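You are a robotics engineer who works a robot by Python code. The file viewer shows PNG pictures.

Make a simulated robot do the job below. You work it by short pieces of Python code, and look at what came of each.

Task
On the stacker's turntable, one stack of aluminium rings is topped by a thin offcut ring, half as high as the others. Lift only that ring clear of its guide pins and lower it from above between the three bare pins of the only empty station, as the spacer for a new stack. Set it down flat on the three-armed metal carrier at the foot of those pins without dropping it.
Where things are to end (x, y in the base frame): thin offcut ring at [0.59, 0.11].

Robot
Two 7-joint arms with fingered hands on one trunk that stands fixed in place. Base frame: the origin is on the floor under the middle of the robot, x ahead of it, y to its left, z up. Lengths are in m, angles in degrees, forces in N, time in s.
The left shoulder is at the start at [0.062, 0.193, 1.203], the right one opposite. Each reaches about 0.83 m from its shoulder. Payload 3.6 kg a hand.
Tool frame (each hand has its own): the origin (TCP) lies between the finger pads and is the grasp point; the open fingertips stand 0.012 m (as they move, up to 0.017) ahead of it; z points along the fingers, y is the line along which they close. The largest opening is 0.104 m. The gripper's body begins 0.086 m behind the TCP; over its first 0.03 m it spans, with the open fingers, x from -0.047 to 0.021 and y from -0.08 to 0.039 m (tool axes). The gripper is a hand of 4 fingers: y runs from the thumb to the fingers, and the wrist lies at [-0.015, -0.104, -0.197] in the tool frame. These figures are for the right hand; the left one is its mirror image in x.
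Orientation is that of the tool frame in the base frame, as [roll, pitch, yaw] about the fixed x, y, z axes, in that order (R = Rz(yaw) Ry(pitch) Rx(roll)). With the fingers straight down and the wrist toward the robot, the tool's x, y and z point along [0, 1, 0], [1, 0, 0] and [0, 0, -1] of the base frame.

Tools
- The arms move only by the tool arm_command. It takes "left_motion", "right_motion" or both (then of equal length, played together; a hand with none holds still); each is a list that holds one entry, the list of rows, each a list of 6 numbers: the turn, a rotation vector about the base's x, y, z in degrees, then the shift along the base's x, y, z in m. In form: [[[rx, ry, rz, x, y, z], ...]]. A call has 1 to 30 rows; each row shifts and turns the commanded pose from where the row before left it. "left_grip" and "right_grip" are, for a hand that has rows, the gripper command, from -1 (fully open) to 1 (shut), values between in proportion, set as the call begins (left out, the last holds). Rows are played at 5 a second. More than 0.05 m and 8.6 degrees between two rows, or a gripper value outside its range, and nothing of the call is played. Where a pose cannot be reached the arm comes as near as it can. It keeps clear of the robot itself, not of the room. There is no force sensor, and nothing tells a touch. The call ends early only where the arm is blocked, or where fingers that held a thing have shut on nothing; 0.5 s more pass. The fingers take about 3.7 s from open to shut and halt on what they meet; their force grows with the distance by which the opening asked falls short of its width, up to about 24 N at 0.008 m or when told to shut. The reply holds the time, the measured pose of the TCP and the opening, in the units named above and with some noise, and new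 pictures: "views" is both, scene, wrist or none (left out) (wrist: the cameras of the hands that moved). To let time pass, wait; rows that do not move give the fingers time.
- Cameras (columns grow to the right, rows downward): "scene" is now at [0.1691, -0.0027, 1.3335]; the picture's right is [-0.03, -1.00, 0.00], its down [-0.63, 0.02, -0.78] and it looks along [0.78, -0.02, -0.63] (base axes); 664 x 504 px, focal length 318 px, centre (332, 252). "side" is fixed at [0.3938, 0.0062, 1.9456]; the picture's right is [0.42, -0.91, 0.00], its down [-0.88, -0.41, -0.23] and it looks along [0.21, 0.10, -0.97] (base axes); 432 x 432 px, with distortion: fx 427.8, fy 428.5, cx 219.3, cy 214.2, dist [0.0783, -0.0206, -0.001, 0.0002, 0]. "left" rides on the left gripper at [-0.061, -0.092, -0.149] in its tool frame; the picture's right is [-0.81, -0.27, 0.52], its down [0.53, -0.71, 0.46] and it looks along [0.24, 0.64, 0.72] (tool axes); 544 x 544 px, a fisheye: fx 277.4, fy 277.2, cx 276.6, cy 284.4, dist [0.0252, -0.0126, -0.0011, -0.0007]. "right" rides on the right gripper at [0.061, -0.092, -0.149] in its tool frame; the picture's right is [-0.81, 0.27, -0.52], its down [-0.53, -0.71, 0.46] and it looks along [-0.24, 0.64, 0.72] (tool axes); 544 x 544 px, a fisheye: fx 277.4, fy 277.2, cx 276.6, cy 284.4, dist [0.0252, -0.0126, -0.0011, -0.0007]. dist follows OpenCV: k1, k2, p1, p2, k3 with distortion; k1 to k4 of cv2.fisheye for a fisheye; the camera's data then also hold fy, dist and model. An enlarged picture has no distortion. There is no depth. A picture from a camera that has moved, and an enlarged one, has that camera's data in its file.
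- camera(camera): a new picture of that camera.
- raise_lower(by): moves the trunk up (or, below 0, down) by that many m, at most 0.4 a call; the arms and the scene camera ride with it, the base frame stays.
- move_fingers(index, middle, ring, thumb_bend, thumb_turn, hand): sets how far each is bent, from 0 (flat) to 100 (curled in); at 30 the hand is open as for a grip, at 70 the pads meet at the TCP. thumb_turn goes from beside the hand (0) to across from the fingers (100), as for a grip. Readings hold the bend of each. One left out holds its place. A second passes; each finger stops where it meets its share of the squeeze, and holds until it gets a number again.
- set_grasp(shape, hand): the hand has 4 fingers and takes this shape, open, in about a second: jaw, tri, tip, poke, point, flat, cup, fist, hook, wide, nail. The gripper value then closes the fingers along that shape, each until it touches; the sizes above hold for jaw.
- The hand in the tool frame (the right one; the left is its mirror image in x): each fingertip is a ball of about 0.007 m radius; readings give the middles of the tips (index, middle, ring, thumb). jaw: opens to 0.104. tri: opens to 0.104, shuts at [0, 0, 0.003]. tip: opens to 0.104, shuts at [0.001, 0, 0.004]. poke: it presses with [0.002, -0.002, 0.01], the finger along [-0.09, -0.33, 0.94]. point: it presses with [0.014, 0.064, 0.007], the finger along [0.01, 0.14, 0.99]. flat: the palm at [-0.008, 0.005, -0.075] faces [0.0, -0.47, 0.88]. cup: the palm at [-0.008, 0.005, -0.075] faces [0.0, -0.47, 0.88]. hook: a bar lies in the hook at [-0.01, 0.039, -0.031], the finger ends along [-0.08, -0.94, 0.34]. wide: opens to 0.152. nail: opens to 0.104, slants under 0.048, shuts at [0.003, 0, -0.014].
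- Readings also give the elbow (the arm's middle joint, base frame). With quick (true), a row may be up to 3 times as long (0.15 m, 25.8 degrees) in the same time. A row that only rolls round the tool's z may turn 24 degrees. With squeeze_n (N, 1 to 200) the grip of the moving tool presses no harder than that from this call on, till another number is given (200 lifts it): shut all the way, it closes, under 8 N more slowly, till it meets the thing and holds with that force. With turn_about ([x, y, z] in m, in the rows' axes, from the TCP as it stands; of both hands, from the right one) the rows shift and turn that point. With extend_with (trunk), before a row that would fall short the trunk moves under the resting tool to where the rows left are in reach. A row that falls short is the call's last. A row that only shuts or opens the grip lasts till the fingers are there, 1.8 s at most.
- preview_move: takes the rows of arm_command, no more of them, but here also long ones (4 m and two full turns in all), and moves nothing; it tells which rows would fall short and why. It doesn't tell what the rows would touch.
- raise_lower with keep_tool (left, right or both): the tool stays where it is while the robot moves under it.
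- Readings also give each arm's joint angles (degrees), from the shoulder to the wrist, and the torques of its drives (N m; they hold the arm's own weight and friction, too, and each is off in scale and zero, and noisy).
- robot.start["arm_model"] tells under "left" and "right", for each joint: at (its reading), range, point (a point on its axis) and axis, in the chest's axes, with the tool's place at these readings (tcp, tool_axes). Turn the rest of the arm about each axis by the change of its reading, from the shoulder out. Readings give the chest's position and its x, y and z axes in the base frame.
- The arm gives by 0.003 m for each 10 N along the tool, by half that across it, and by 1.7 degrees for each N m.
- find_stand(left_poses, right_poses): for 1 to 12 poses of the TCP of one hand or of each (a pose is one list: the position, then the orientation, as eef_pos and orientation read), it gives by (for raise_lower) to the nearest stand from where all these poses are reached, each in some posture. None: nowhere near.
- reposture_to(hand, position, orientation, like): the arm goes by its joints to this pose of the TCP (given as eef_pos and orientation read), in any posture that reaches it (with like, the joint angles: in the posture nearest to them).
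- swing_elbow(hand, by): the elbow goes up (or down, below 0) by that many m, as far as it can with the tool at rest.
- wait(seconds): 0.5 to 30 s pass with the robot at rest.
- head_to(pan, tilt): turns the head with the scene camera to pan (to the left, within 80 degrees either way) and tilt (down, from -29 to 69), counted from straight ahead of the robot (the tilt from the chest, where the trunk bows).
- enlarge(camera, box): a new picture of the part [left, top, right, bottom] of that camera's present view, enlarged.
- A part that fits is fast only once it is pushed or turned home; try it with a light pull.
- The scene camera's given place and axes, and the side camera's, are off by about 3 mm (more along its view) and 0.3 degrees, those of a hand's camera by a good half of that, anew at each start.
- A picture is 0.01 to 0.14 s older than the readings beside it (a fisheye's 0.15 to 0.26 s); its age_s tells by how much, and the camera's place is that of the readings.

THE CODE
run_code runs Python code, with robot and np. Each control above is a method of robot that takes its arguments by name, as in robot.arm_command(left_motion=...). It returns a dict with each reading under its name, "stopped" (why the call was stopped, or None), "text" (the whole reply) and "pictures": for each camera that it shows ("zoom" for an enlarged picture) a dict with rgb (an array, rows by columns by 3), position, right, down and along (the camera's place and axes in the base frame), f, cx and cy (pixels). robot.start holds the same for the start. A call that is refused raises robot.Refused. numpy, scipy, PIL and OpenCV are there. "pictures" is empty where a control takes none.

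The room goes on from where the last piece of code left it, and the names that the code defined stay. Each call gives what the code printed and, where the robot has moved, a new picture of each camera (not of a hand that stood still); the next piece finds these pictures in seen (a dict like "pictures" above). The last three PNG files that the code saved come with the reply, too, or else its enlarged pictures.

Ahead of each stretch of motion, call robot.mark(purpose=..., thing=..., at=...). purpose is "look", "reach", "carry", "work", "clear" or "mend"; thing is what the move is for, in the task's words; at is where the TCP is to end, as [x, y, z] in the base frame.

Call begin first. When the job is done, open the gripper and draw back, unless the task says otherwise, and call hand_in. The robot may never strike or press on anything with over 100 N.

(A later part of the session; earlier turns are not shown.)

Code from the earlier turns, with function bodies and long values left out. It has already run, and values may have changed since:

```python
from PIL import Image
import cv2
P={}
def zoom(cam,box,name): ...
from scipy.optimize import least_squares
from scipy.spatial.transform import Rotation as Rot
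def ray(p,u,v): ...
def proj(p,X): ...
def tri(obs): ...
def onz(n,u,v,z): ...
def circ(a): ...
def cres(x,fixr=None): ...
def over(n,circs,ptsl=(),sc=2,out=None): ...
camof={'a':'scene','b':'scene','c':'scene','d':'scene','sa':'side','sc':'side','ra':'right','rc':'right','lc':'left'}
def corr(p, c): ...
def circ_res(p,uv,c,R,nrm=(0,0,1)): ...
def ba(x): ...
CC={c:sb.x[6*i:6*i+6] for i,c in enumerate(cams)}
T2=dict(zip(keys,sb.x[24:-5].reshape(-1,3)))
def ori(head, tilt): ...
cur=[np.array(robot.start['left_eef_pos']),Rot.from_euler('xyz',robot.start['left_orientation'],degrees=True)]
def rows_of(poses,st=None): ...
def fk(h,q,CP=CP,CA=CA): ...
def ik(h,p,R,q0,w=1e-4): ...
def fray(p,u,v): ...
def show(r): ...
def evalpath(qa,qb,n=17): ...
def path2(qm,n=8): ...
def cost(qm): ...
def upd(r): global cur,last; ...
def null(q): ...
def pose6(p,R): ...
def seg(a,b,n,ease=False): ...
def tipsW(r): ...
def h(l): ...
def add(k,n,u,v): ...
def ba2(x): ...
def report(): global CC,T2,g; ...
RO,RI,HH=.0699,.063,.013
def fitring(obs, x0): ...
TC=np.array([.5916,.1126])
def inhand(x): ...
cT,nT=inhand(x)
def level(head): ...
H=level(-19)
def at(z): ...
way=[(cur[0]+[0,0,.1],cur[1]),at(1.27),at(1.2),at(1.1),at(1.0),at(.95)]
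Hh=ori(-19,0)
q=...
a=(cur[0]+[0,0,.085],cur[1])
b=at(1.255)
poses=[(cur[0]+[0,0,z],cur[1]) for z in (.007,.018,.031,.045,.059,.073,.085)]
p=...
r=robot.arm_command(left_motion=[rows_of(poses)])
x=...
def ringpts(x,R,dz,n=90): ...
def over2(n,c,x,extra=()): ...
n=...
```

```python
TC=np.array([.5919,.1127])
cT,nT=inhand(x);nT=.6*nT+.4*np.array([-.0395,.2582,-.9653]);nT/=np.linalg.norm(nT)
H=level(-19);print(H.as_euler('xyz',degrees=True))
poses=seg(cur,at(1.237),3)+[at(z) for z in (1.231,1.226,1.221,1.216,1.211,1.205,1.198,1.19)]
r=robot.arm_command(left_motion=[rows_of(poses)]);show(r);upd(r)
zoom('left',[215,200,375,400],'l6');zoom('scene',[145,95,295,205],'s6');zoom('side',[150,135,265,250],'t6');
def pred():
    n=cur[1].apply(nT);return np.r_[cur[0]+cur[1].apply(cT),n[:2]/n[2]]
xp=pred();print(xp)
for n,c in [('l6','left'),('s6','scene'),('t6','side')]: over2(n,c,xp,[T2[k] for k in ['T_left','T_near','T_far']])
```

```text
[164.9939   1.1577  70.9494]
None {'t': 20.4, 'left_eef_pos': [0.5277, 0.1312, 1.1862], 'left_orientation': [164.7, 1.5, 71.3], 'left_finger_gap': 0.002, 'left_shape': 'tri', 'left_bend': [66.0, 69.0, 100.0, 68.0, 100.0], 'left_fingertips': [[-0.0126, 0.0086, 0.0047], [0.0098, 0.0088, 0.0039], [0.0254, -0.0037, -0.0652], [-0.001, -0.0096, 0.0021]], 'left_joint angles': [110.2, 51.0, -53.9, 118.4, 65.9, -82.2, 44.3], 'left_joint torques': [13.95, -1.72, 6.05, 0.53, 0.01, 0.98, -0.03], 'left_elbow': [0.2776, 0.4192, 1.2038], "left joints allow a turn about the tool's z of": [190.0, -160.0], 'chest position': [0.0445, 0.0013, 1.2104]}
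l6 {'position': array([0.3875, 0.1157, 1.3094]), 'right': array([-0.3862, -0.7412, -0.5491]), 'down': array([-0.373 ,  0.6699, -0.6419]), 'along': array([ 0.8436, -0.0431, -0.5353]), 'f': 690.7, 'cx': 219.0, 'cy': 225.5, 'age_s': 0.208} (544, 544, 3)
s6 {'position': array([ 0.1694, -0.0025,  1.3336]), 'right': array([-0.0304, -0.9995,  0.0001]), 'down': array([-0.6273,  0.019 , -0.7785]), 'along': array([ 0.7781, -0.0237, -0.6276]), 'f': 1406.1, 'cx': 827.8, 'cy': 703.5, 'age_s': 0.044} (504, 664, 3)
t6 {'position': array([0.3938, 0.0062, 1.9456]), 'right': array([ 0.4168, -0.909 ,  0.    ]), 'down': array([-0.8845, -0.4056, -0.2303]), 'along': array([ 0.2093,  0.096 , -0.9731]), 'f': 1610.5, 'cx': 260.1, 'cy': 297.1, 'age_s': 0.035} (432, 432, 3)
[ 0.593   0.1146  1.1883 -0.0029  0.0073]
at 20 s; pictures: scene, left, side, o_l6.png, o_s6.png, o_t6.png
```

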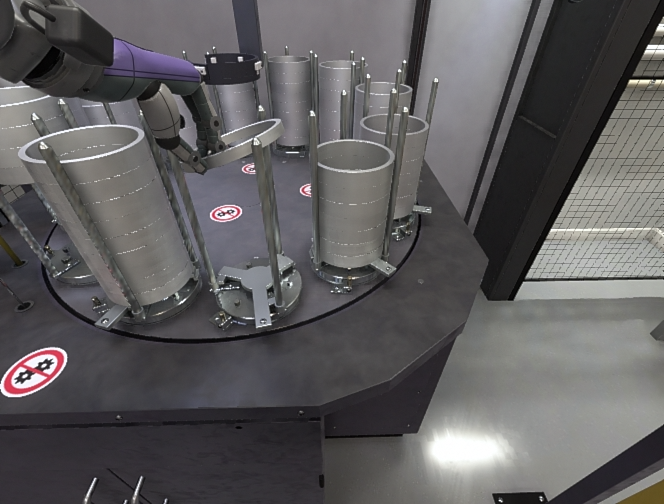

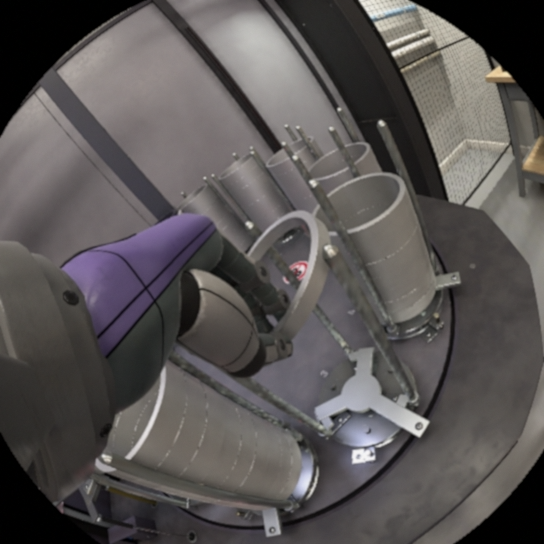

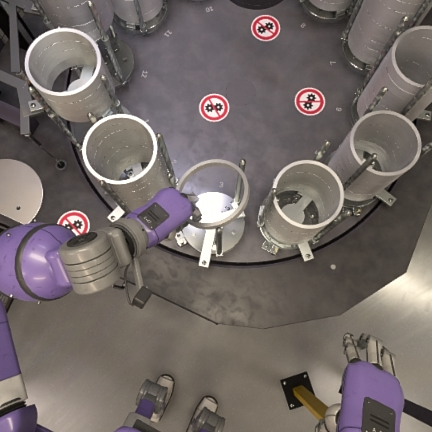

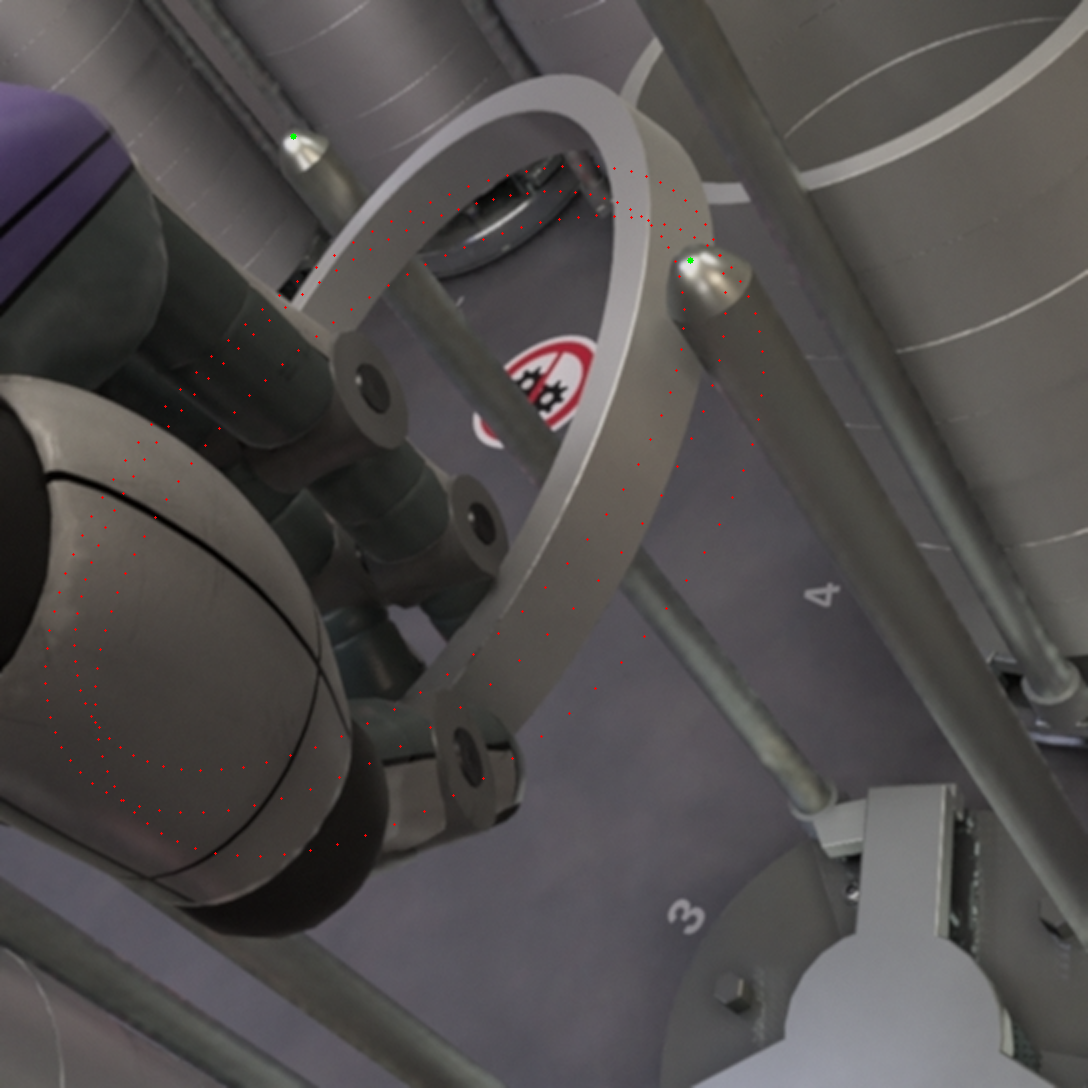

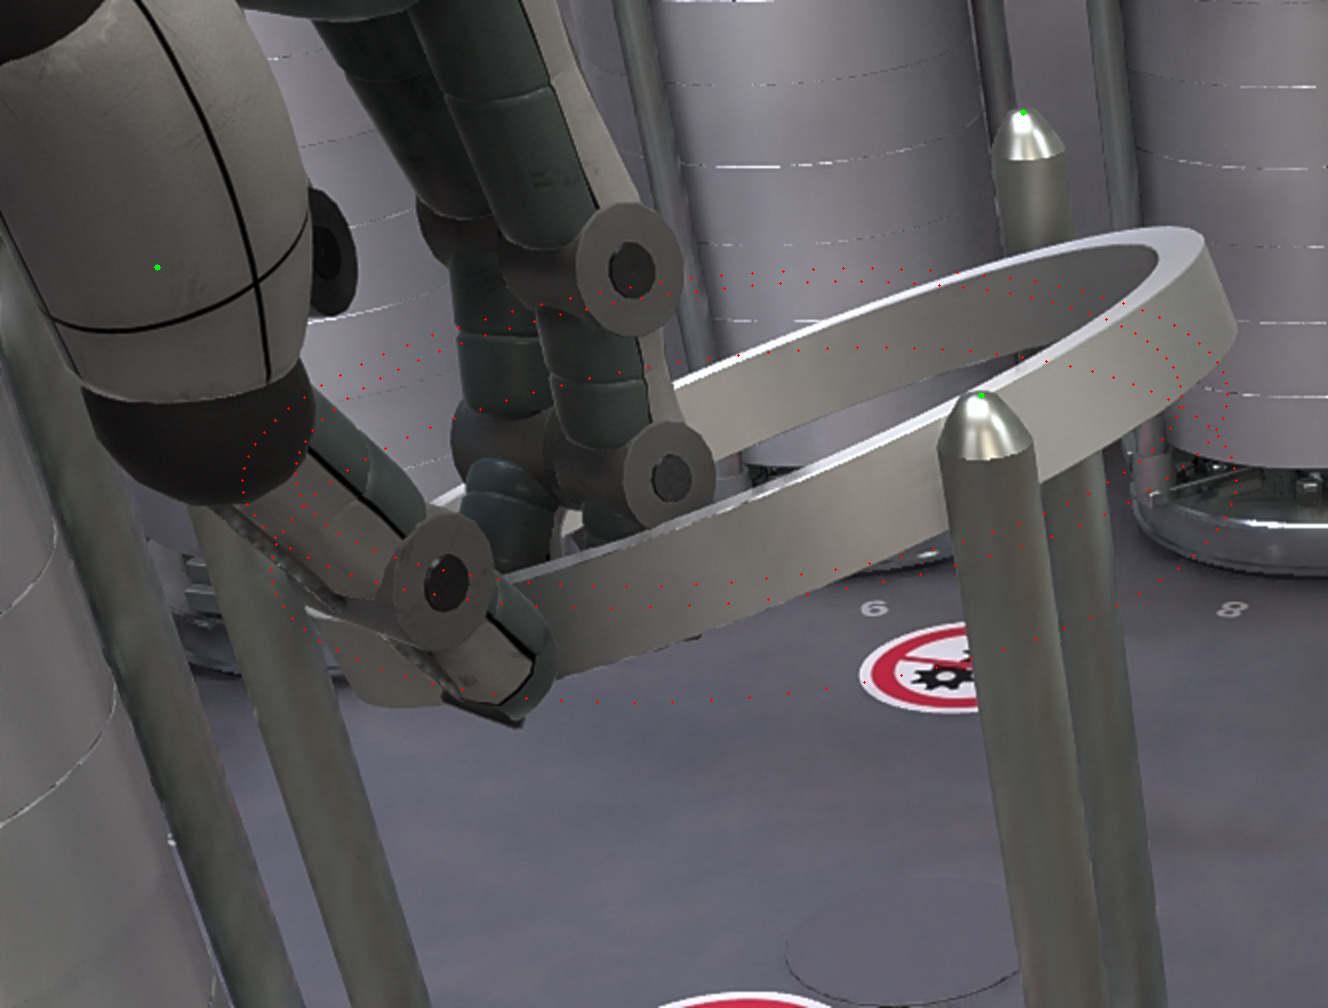

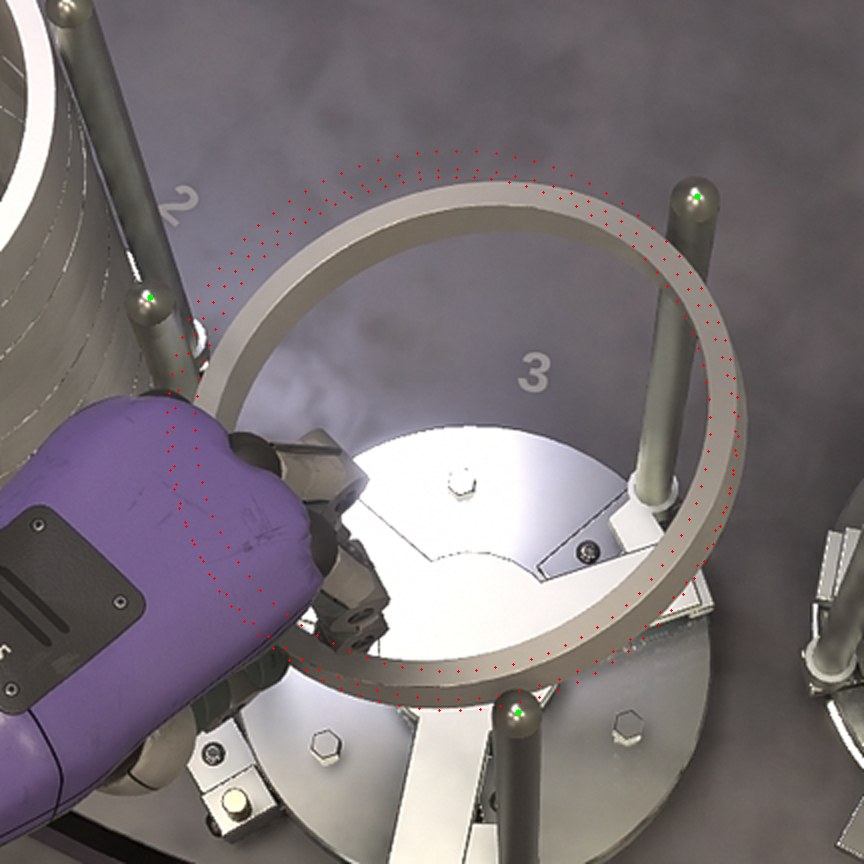

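```python
def fitring(obs,x0):
    def f(x):
        n=np.array([x[3],x[4],1.]);n/=np.linalg.norm(n);r_=[]
        for nm,c,R,dz,l in obs: r_+=circ_res(corr(P[nm],CC[c]),np.array(l,float),x[:3]-dz*n,R,n)
        return r_
    s=least_squares(f,np.r_[x0,0,0][:5],x_scale=[1e-3]*3+[.01]*2,loss='soft_l1');print('centre',s.x[:3],'normal lean deg',np.degrees(np.arctan(s.x[3:])),'rms',np.sqrt((s.fun**2).mean()));return s.x
x6=fitring([('s6','scene',RO,0,h([(1160,226),(1204,244),(800,331),(680,382),(800,481),(600,562)])),('s6','scene',RO,HH,h([(800,596),(600,668),(1100,450),(1237,325)])),('s6','scene',RI,HH,h([(800,420)])),
('t6','side',RO,0,h([(510,181),(737,410),(420,687),(197,397),(330,231)])),('t6','side',RI,0,h([(505,206),(708,415),(425,660),(216,417)])),
('l6','left',RO,0,h([(560,74),(650,200),(400,166),(300,292),(580,480)])),('l6','left',RI,0,h([(545,111),(613,215)]))],[.59,.11,1.19,.2,.2])
def gaps(x):
    Pp=np.concatenate([ringpts(x,RO,dz,721) for dz in (0,HH/2,HH)])
    for k in ['T_left','T_near','T_far']:
        d=np.linalg.norm(Pp[:,:2]-T2[k][:2],axis=1);i=d.argmin();print(k,'gap',round(d[i]-.0058,4),'z',round(Pp[i,2],4),'edge',i//721)
gaps(x6);print(inhand(x6));print(tipsW(r))
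n6=np.array([x6[3],x6[4],1]);n6/=np.linalg.norm(n6)
for t in tipsW(r):
    d=t-x6[:3];print('depth',-d@n6,'rad',np.linalg.norm(d-(d@n6)*n6))
zoom('side',[190,195,250,250],'t6b');zoom('right',[40,120,200,280],'r6');zoom('left',[240,280,330,370],'l6b');
```

```text
centre [0.5919 0.1127 1.1897] normal lean deg [ 5.6005 18.3462] rms 1.2713384353525434
T_left gap 0.0048 z 1.1685 edge 0
T_near gap 0.0009 z 1.1954 edge 2
T_far gap 0.0008 z 1.1792 edge 2
(array([0.003 , 0.0653, 0.0142]), array([ 0.3017,  0.2393, -0.9229]))
[[0.5327 0.1162 1.1843]
 [0.5398 0.1374 1.1845]
 [0.5167 0.1634 1.2474]
 [0.5191 0.1329 1.1817]]
depth 0.009525611878049164 rad 0.0587798253379918
depth 0.001980934680049542 rad 0.0577763392043896
depth -0.06350526651904402 rad 0.08676314618385546
depth 0.007981529644143415 rad 0.07553349490125418
t6b {'position': array([0.3938, 0.0062, 1.9456]), 'right': array([ 0.4168, -0.909 ,  0.    ]), 'down': array([-0.8845, -0.4056, -0.2303]), 'along': array([ 0.2093,  0.096 , -0.9731]), 'f': 3082.0, 'cx': 210.7, 'cy': 156.3, 'age_s': 0.035} (432, 432, 3)
r6 {'position': array([ 0.2936, -0.1071,  1.4928]), 'right': array([ 0.2747, -0.8108,  0.5169]), 'down': array([-0.7142, -0.532 , -0.455 ]), 'along': array([ 0.6439, -0.2441, -0.7251]), 'f': 504.3, 'cx': 686.4, 'cy': 514.7, 'age_s': 0.202} (544, 544, 3)
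l6b {'position': array([0.3875, 0.1157, 1.3094]), 'right': array([-0.3862, -0.7412, -0.5491]), 'down': array([-0.373 ,  0.6699, -0.6419]), 'along': array([ 0.8436, -0.0431, -0.5353]), 'f': 1608.0, 'cx': 220.1, 'cy': 25.8, 'age_s': 0.208} (544, 544, 3)
at 20 s; pictures: t6b.png, r6.png, l6b.png
```

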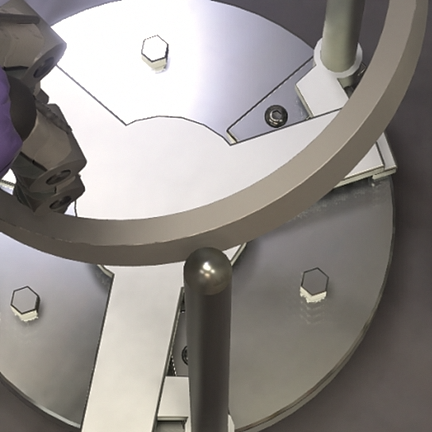

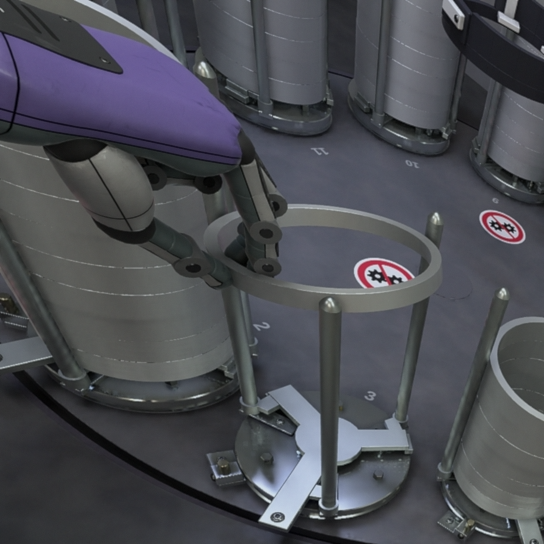

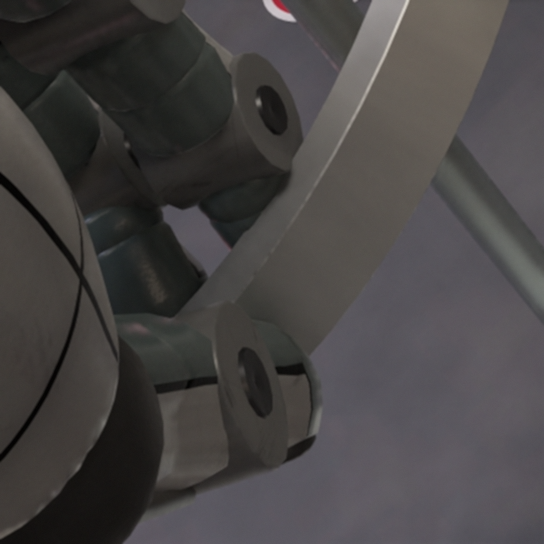

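```python
P['r6c']=corr(P['r6'],CC['right']);P['sc6']=corr(seen['scene'],CC['scene']) if 'scene' in seen else None
hp={'pip':tri([('s6c',316,135),('r6c',265,231),('l6c',187,194)]),'dip':tri([('s6c',335,239),('r6c',268,267),('l6c',242,261)]),'mcp':tri([('t6c',160,290),('r6c',240,162)])}
HT={}
for k,(X,e) in hp.items(): HT[k]=cur[1].inv().apply(X-cur[0]);print(k,X,e,HT[k])
HT.update({'box1':np.array([-.021,.039,-.086]),'box2':np.array([-.021,.02,-.116]),'box3':np.array([-.03,-.02,-.16]),'box4':np.array([.047,.039,-.086]),'box5':np.array([.04,.03,-.03])})
cT,nT=inhand(x6);cM=cT-HH/2*nT
def lev(head,frac=1):
    R=Rot.from_euler('z',head+18.7,degrees=True)*cur[1];n=R.apply(nT);ax=np.cross(n,[0,0,1]);return Rot.from_rotvec(frac*ax/np.linalg.norm(ax)*np.arcsin(np.linalg.norm(ax)))*R
def atM(z,R): return (np.r_[TC,z]-R.apply(cM),R)
print('mid centre now',cur[0]+cur[1].apply(cM))
for hd in (-19,-25,-30):
    R=lev(hd);p,_=atM(.9505,R);print(hd,p,R.as_euler('xyz',degrees=True))
    for k,v in HT.items():
        W=p+R.apply(v);print('   ',k,[round(np.linalg.norm(W[:2]-T2[j][:2])-.0058,4) for j in('T_near','T_left')])
    tw=p+R.apply(np.array(r['left_fingertips']));print(tw,np.degrees(np.arctan2(tw[:,1]-TC[1],tw[:,0]-TC[0])),'cam',p+R.apply([-.061,-.092,-.149]))
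    print(robot.preview_move(left_motion=[rows_of([atM(1.16,cur[1]),atM(1.0,R),atM(.948,R),(p+[0,0,.03],R),(p+[-.08,.04,.06],R)])])['text'].split('\n')[0])
    q,e=ik('left',p,R,np.array(r['left_joint angles']));print(q,fk('left',q)[2][[3,5]])
for n in ['r6c','scc','cc']:
    over(n,[(*TC,.944,RO)],[np.r_[T2[k][:2],z] for k in['T_left','T_near','T_far'] for z in np.arange(.945,1.21,.03)])
```

```text
pip [0.5333 0.1084 1.2274] [0.0005 0.0011 0.0006] [-0.0209  0.0229 -0.0359]
dip [0.533  0.1089 1.2016] [0.0004 0.0008 0.0006] [-0.0198  0.0157 -0.0112]
mcp [0.5272 0.1133 1.2689] [0.0002 0.0002] [-0.0192  0.0268 -0.078 ]
mid centre now [0.5913 0.1107 1.1835]
-19 [0.5282 0.1326 0.9536] [165.4632 -17.5609  70.8919]
    pip [np.float64(0.0249), np.float64(0.1003)]
    dip [np.float64(0.0336), np.float64(0.0919)]
    mcp [np.float64(0.0185), np.float64(0.1125)]
    box1 [np.float64(0.0089), np.float64(0.1155)]
    box2 [np.float64(0.0268), np.float64(0.1288)]
    box3 [np.float64(0.0769), np.float64(0.1673)]
    box4 [np.float64(0.0726), np.float64(0.0521)]
    box5 [np.float64(0.0828), np.float64(0.0407)]
[[0.5334 0.1188 0.9475]
 [0.5403 0.1388 0.955 ]
 [0.5111 0.1443 1.0205]
 [0.52   0.1358 0.949 ]] [174.0132 153.1697 158.6449 162.1553] cam [0.3777 0.0845 1.0506]
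left hand would fall short: row 5 (row 5: joint 4 at its end (1 is at the shoulder); short by 0.011 m and 0.0 degrees; the last pose is in reach with the trunk moved by 0.05 m; with extend_with the robot looks for a place from which the rows are in reach)
[ 83.9042  49.8217 -72.0241 125.5654  20.4761 -74.6044  48.4017] [[0.2573 0.4126 1.0953]
 [0.3743 0.1486 1.1151]]
-25 [0.5306 0.1392 0.9536] [165.4632 -17.5609  64.8919]
    pip [np.float64(0.0314), np.float64(0.0953)]
    dip [np.float64(0.0398), np.float64(0.0868)]
    mcp [np.float64(0.0263), np.float64(0.1073)]
    box1 [np.float64(0.0161), np.float64(0.1109)]
    box2 [np.float64(0.0345), np.float64(0.123)]
    box3 [np.float64(0.0833), np.float64(0.1603)]
    box4 [np.float64(0.0777), np.float64(0.0466)]
    box5 [np.float64(0.0874), np.float64(0.0355)]
[[0.5344 0.1249 0.9475]
 [0.5434 0.144  0.955 ]
 [0.5148 0.1526 1.0205]
 [0.5228 0.1432 0.949 ]] [168.0132 147.1697 152.6449 156.1553] cam [0.3759 0.1071 1.0506]
left hand would fall short: row 5 (row 5: joint 4 at its end (1 is at the shoulder); short by 0.005 m and 0.0 degrees; the last pose is in reach with the trunk moved by 0.05 m; with extend_with the robot looks for a place from which the rows are in reach)
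[ 82.7423  53.4034 -70.1928 124.9953  24.0995 -66.4488  42.0246] [[0.2433 0.4262 1.0999]
 [0.3792 0.1711 1.1151]]
-30 [0.5331 0.1444 0.9536] [165.4632 -17.5609  59.8919]
    pip [np.float64(0.037), np.float64(0.091)]
    dip [np.float64(0.0451), np.float64(0.0823)]
    mcp [np.float64(0.0328), np.float64(0.1027)]
    box1 [np.float64(0.0223), np.float64(0.1068)]
    box2 [np.float64(0.0411), np.float64(0.1179)]
    box3 [np.float64(0.0891), np.float64(0.1542)]
    box4 [np.float64(0.0818), np.float64(0.0421)]
    box5 [np.float64(0.0911), np.float64(0.0315)]
[[0.5357 0.1299 0.9475]
 [0.5463 0.1481 0.955 ]
 [0.5186 0.1591 1.0205]
 [0.5257 0.1491 0.949 ]] [163.0132 142.1697 147.6449 151.1553] cam [0.3762 0.1259 1.0506]
every row is in reach
[ 82.8756  56.1749 -69.8772 123.8479  28.088  -59.4717  36.4559] [[0.2338 0.4361 1.1066]
 [0.3851 0.1894 1.1151]]
at 20 s; pictures: scene, side, o_r6c.png, o_scc.png, o_cc.png
```

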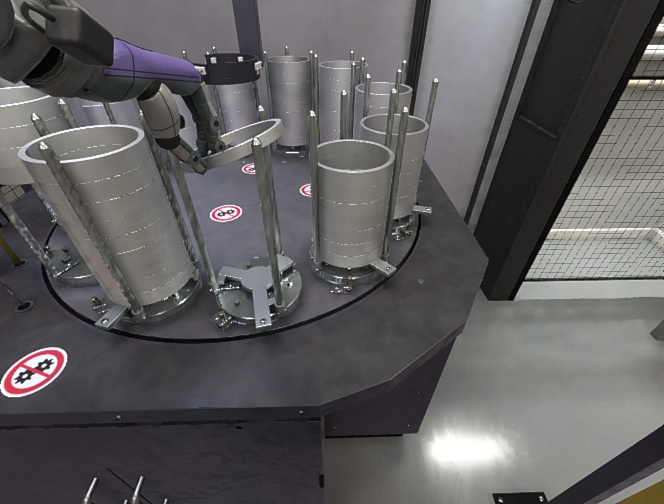

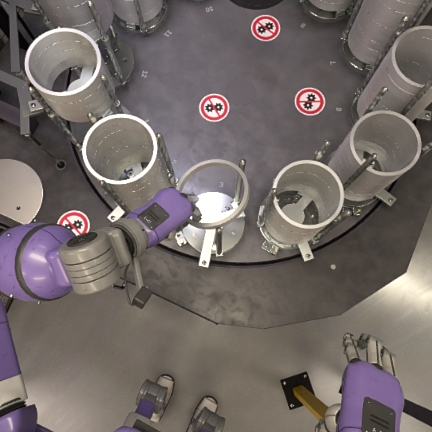

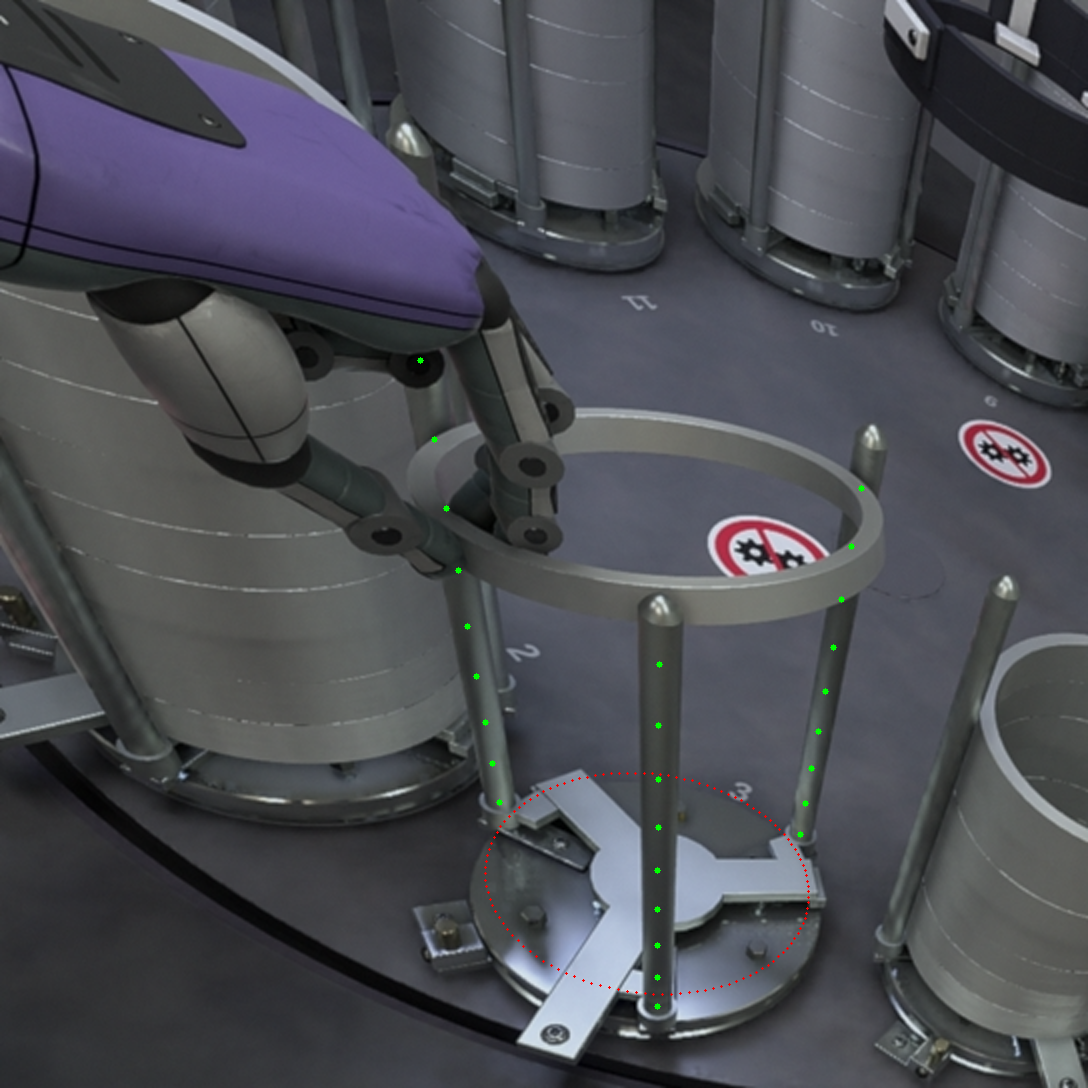

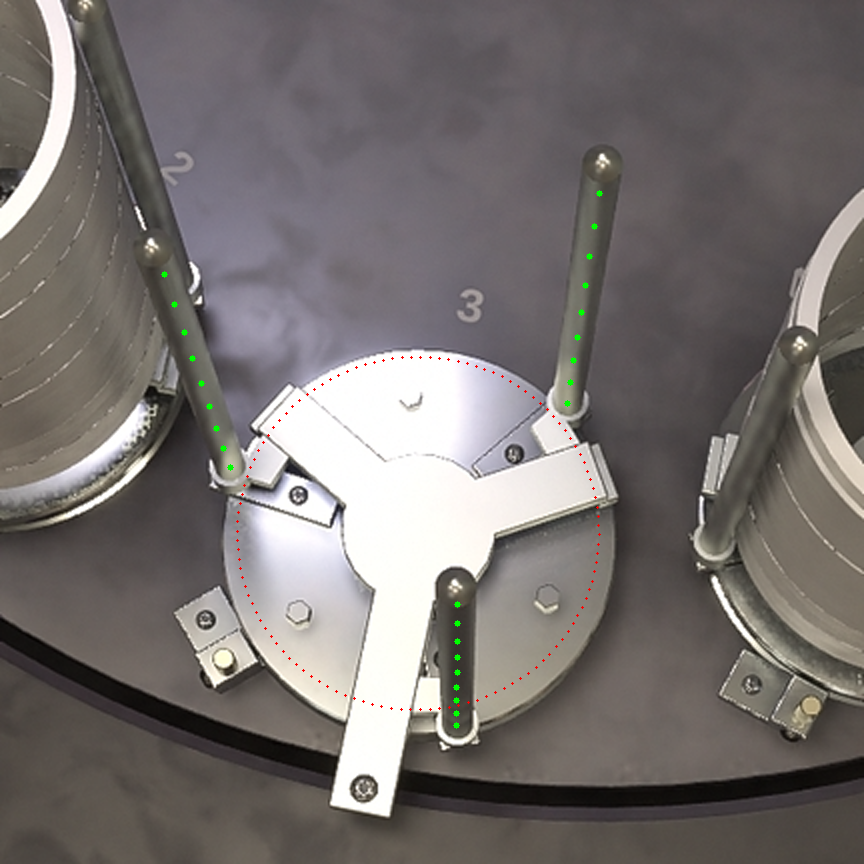

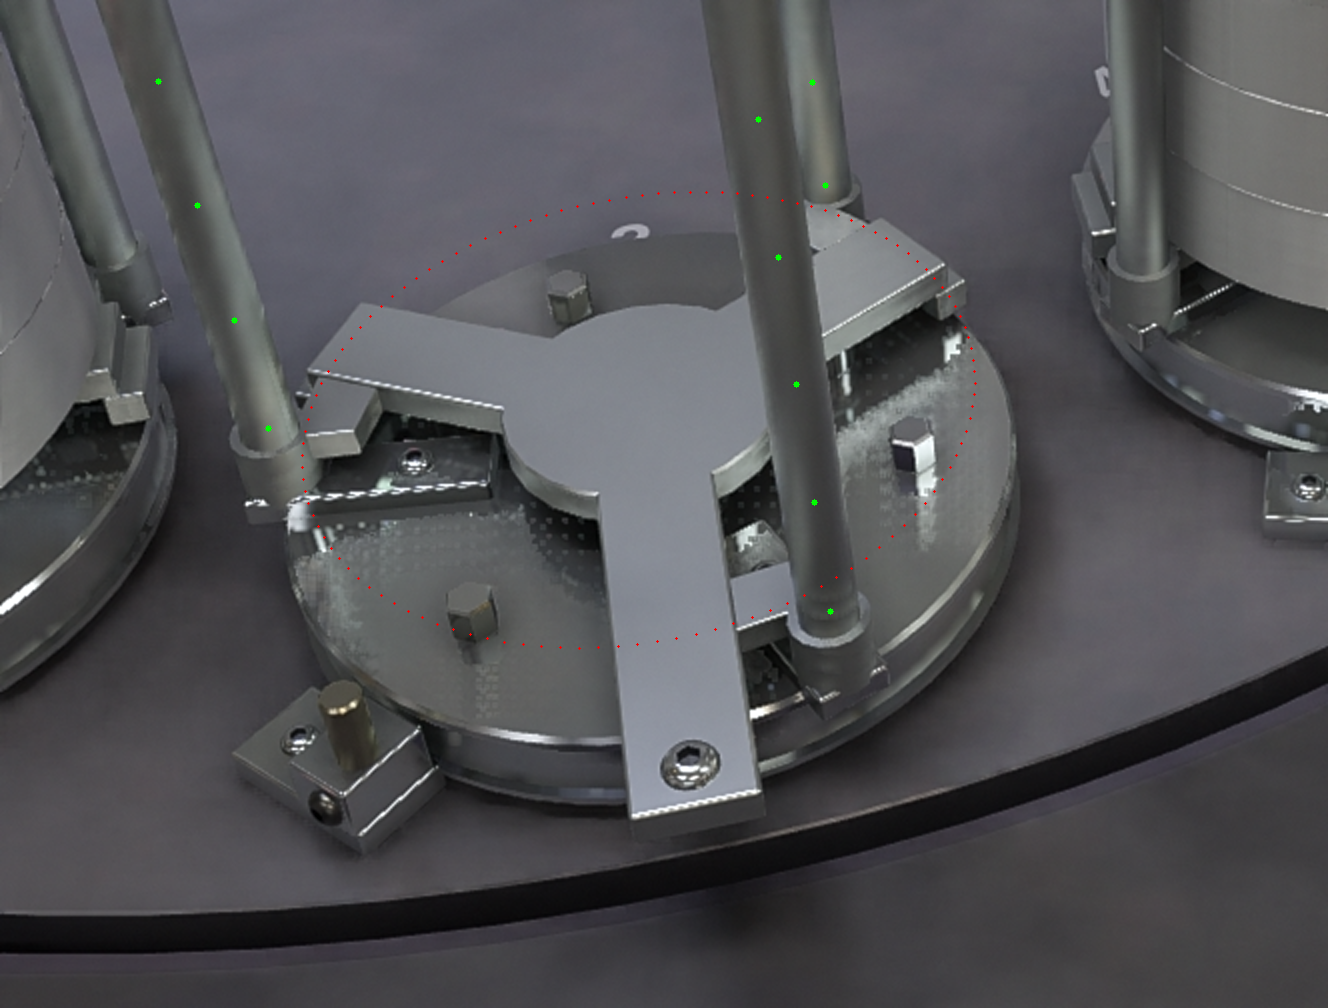

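```python
robot.mark(purpose='carry',thing='thin offcut ring',at=[.53,.138,.954])
RL=lev(-24);R1=cur[1];dv=(RL*R1.inv()).as_rotvec()
def Rf(f): return Rot.from_rotvec(dv*f)*R1
zs=[1.182,1.177,1.170,1.161,1.151,1.14,1.129,1.118,1.108,1.10]
fs=[0,.02,.05,.09,.14,.2,.26,.32,.37,.4]
r=robot.arm_command(left_motion=[rows_of([atM(z,Rf(f)) for z,f in zip(zs,fs)])]);show(r);upd(r)
zoom('left',[215,200,375,400],'l7');zoom('right',[50,140,180,280],'r7');zoom('side',[150,140,265,255],'t7');
xp=pred();print(xp);gaps(xp)
for n,c in [('l7','left'),('r7','right'),('t7','side')]: over2(n,c,xp,[T2[k] for k in ['T_left','T_near','T_far']])
```

```text
None {'t': 22.8, 'left_eef_pos': [0.5279, 0.1347, 1.1032], 'left_orientation': [165.1, -5.9, 69.2], 'left_finger_gap': 0.0023, 'left_shape': 'tri', 'left_bend': [69.0, 71.0, 100.0, 68.0, 100.0], 'left_fingertips': [[-0.0124, 0.0065, 0.0044], [0.0112, 0.0051, 0.0023], [0.0254, -0.0037, -0.0652], [-0.0032, -0.0101, 0.0025]], 'left_joint angles': [102.1, 54.0, -60.5, 124.8, 53.7, -76.3, 43.5], 'left_joint torques': [12.79, -0.94, 6.48, 1.68, -0.01, 1.32, 0.0], 'left_elbow': [0.2639, 0.4291, 1.169], "left joints allow a turn about the tool's z of": [210.0, -120.0], 'chest position': [0.0452, 0.0002, 1.2102]}
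l7 {'position': array([0.384 , 0.1111, 1.2177]), 'right': array([-0.3913, -0.6508, -0.6506]), 'down': array([-0.3232,  0.7591, -0.565 ]), 'along': array([ 0.8617, -0.0108, -0.5074]), 'f': 690.7, 'cx': 219.0, 'cy': 225.5, 'age_s': 0.207} (544, 544, 3)
r7 {'position': array([ 0.2935, -0.107 ,  1.4929]), 'right': array([ 0.2746, -0.8107,  0.517 ]), 'down': array([-0.7141, -0.532 , -0.455 ]), 'along': array([ 0.644 , -0.2441, -0.725 ]), 'f': 649.2, 'cx': 778.7, 'cy': 525.5, 'age_s': 0.201} (544, 544, 3)
t7 {'position': array([0.3938, 0.0062, 1.9456]), 'right': array([ 0.4168, -0.909 ,  0.    ]), 'down': array([-0.8845, -0.4056, -0.2303]), 'along': array([ 0.2093,  0.096 , -0.9731]), 'f': 1609.4, 'cx': 260.2, 'cy': 278.2, 'age_s': 0.034} (432, 432, 3)
[0.5912 0.1135 1.1066 0.0675 0.1951]
T_left gap 0.0018 z 1.0937 edge 0
T_near gap 0.0006 z 1.1054 edge 2
T_far gap 0.002 z 1.0947 edge 2
at 23 s; pictures: scene, left, side, o_l7.png, o_r7.png, o_t7.png
```

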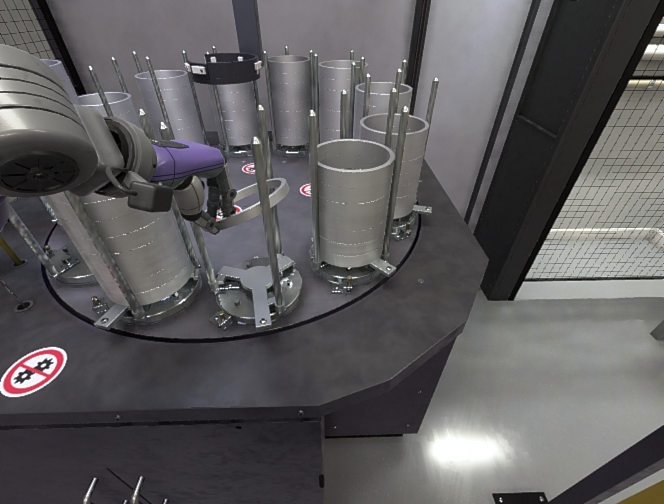

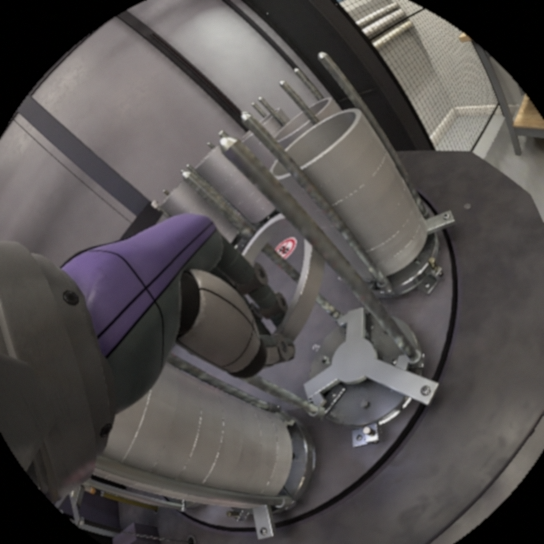

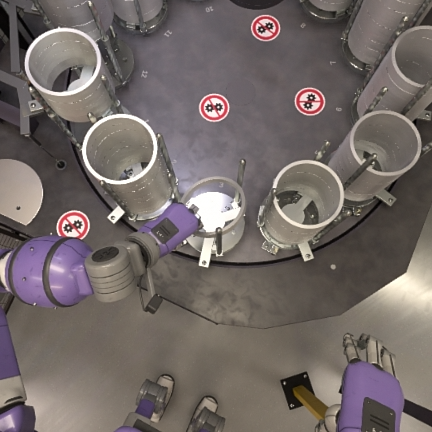

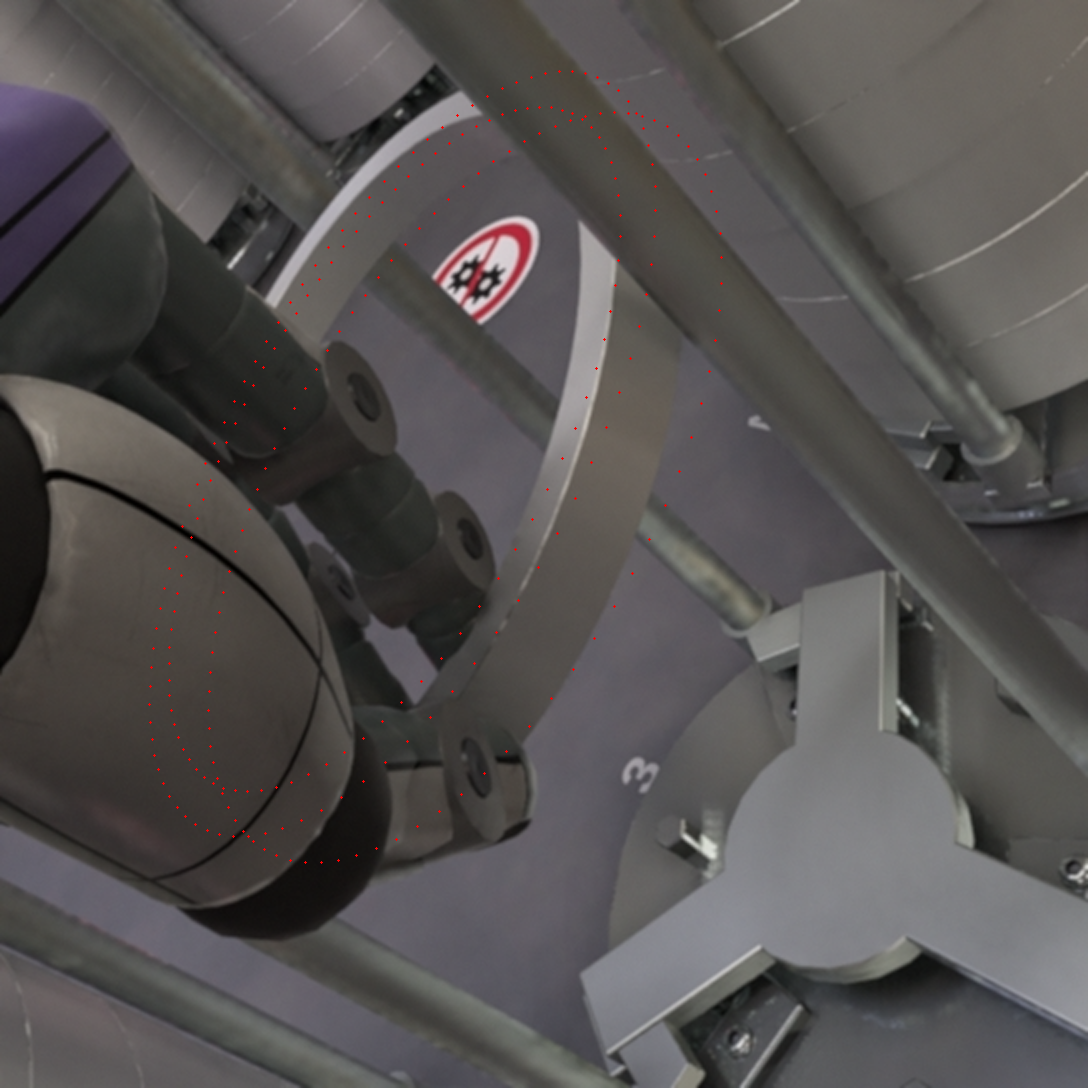

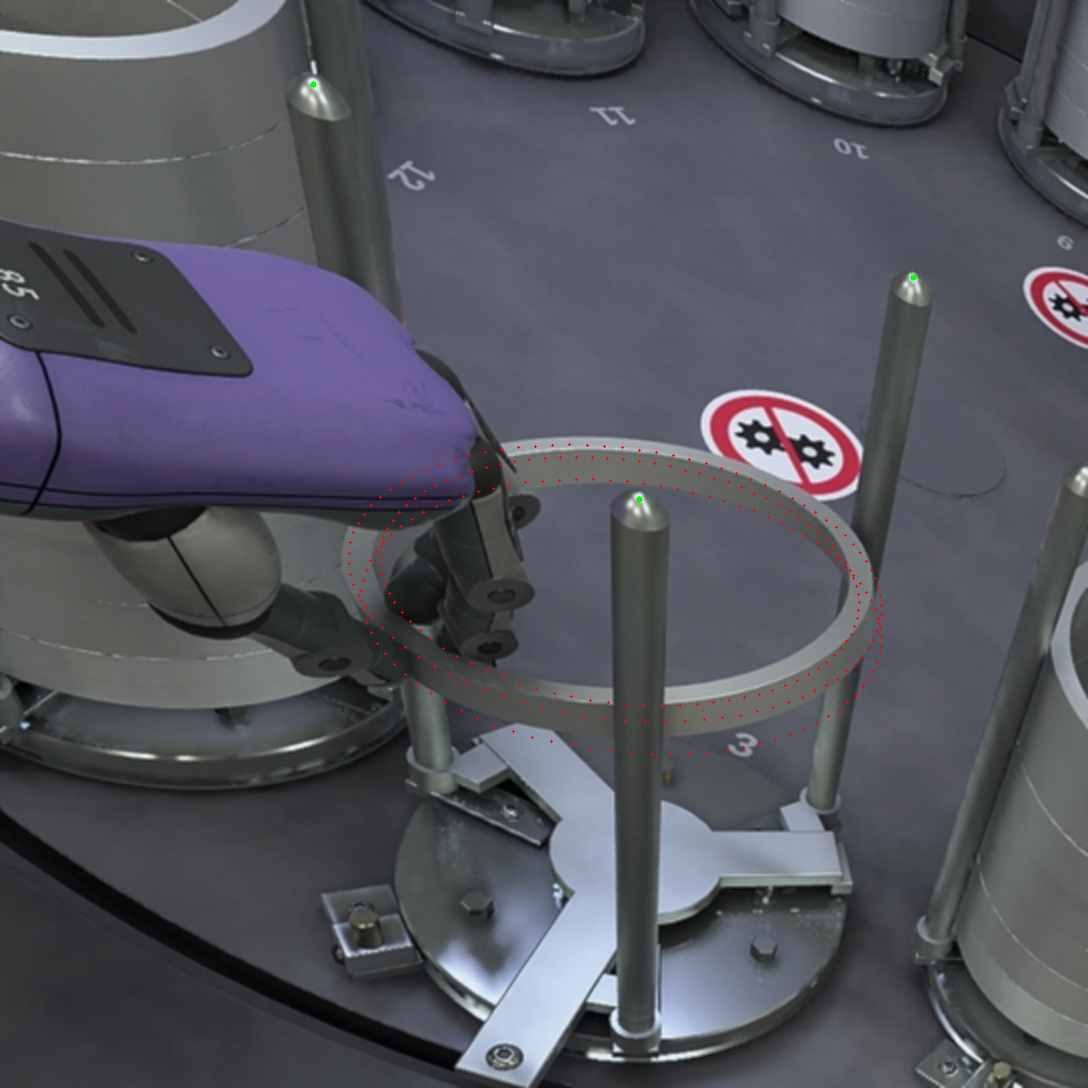

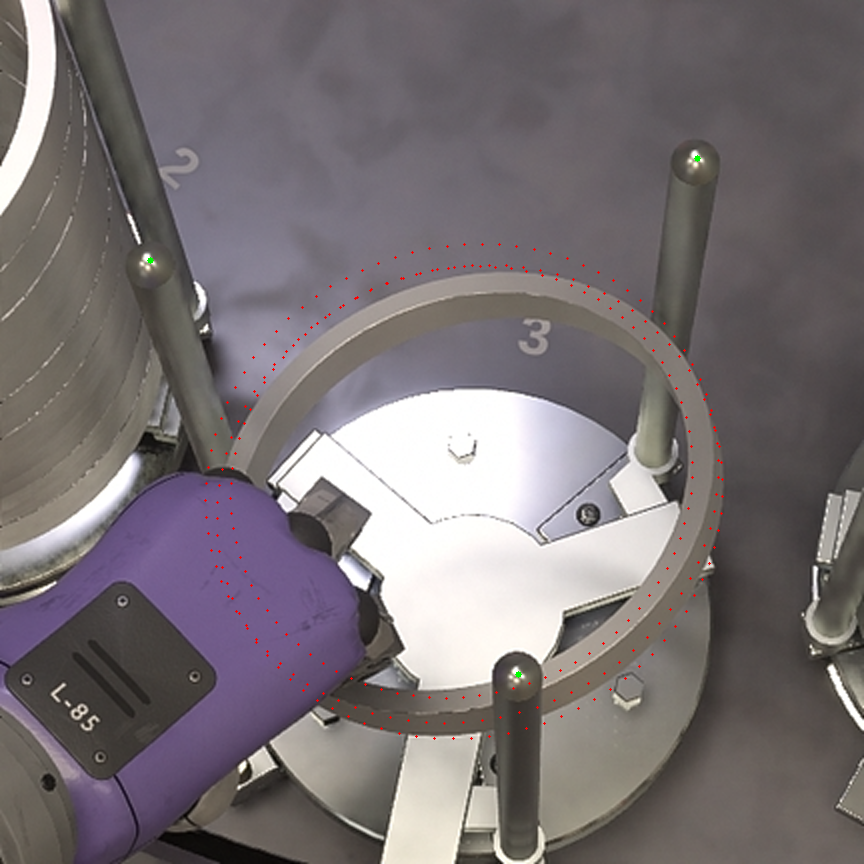

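```python
x7=fitring([('r7','right',RO,0,h([(580,436),(874,595),(600,703),(700,703),(343,560),(800,490),(800,677)])),('r7','right',RO,HH,h([(600,735),(700,735)])),('r7','right',RI,0,h([(580,449),(600,686),(700,685),(850,590)])),
('t7','side',RO,0,h([(520,271),(712,470),(430,712),(233,466),(350,331)])),('t7','side',RI,0,h([(520,292),(688,470),(430,690),(250,480)])),
('l7','left',RO,0,h([(461,92),(617,280),(350,181),(268,297),(562,490)])),('l7','left',RI,0,h([(480,114),(581,270)]))],[.59,.11,1.11,.1,.3])
gaps(x7);print(inhand(x7))
def tipinfo(x):
    n6=np.array([x[3],x[4],1]);n6/=np.linalg.norm(n6)
    for t in tipsW(last):
        d=t-x[:3];print('depth',round(-d@n6,4),'rad',round(np.linalg.norm(d-(d@n6)*n6),4))
    print('mid',x[:3]-HH/2*n6)
tipinfo(x7)
zoom('scene',[180,160,300,250],'s7');zoom('left',[240,280,330,370],'l7b');over2('s7','scene',x7);over2('t7','side',x7)
```

```text
centre [0.5921 0.1166 1.1085] normal lean deg [ 2.7765 13.8615] rms 7.742077484327541
T_left gap -0.0004 z 1.0923 edge 0
T_near gap 0.0032 z 1.1087 edge 2
T_far gap 0.002 z 1.0999 edge 2
(array([0.0064, 0.0654, 0.0125]), array([ 0.3388,  0.2021, -0.9189]))
depth 0.0108 rad 0.0614
depth 0.0012 rad 0.0614
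depth -0.0639 rad 0.0843
depth 0.0093 rad 0.0762
mid [0.5918 0.1151 1.1022]
s7 {'position': array([ 0.1696, -0.0025,  1.3325]), 'right': array([-0.0304, -0.9995,  0.0001]), 'down': array([-0.6272,  0.019 , -0.7786]), 'along': array([ 0.7782, -0.0238, -0.6275]), 'f': 1757.7, 'cx': 841.1, 'cy': 512.1, 'age_s': 0.043} (504, 664, 3)
l7b {'position': array([0.384 , 0.1111, 1.2177]), 'right': array([-0.3913, -0.6508, -0.6506]), 'down': array([-0.3232,  0.7591, -0.565 ]), 'along': array([ 0.8617, -0.0108, -0.5074]), 'f': 1608.0, 'cx': 220.1, 'cy': 25.8, 'age_s': 0.207} (544, 544, 3)
at 23 s; pictures: l7b.png, o_s7.png, o_t7.png
```

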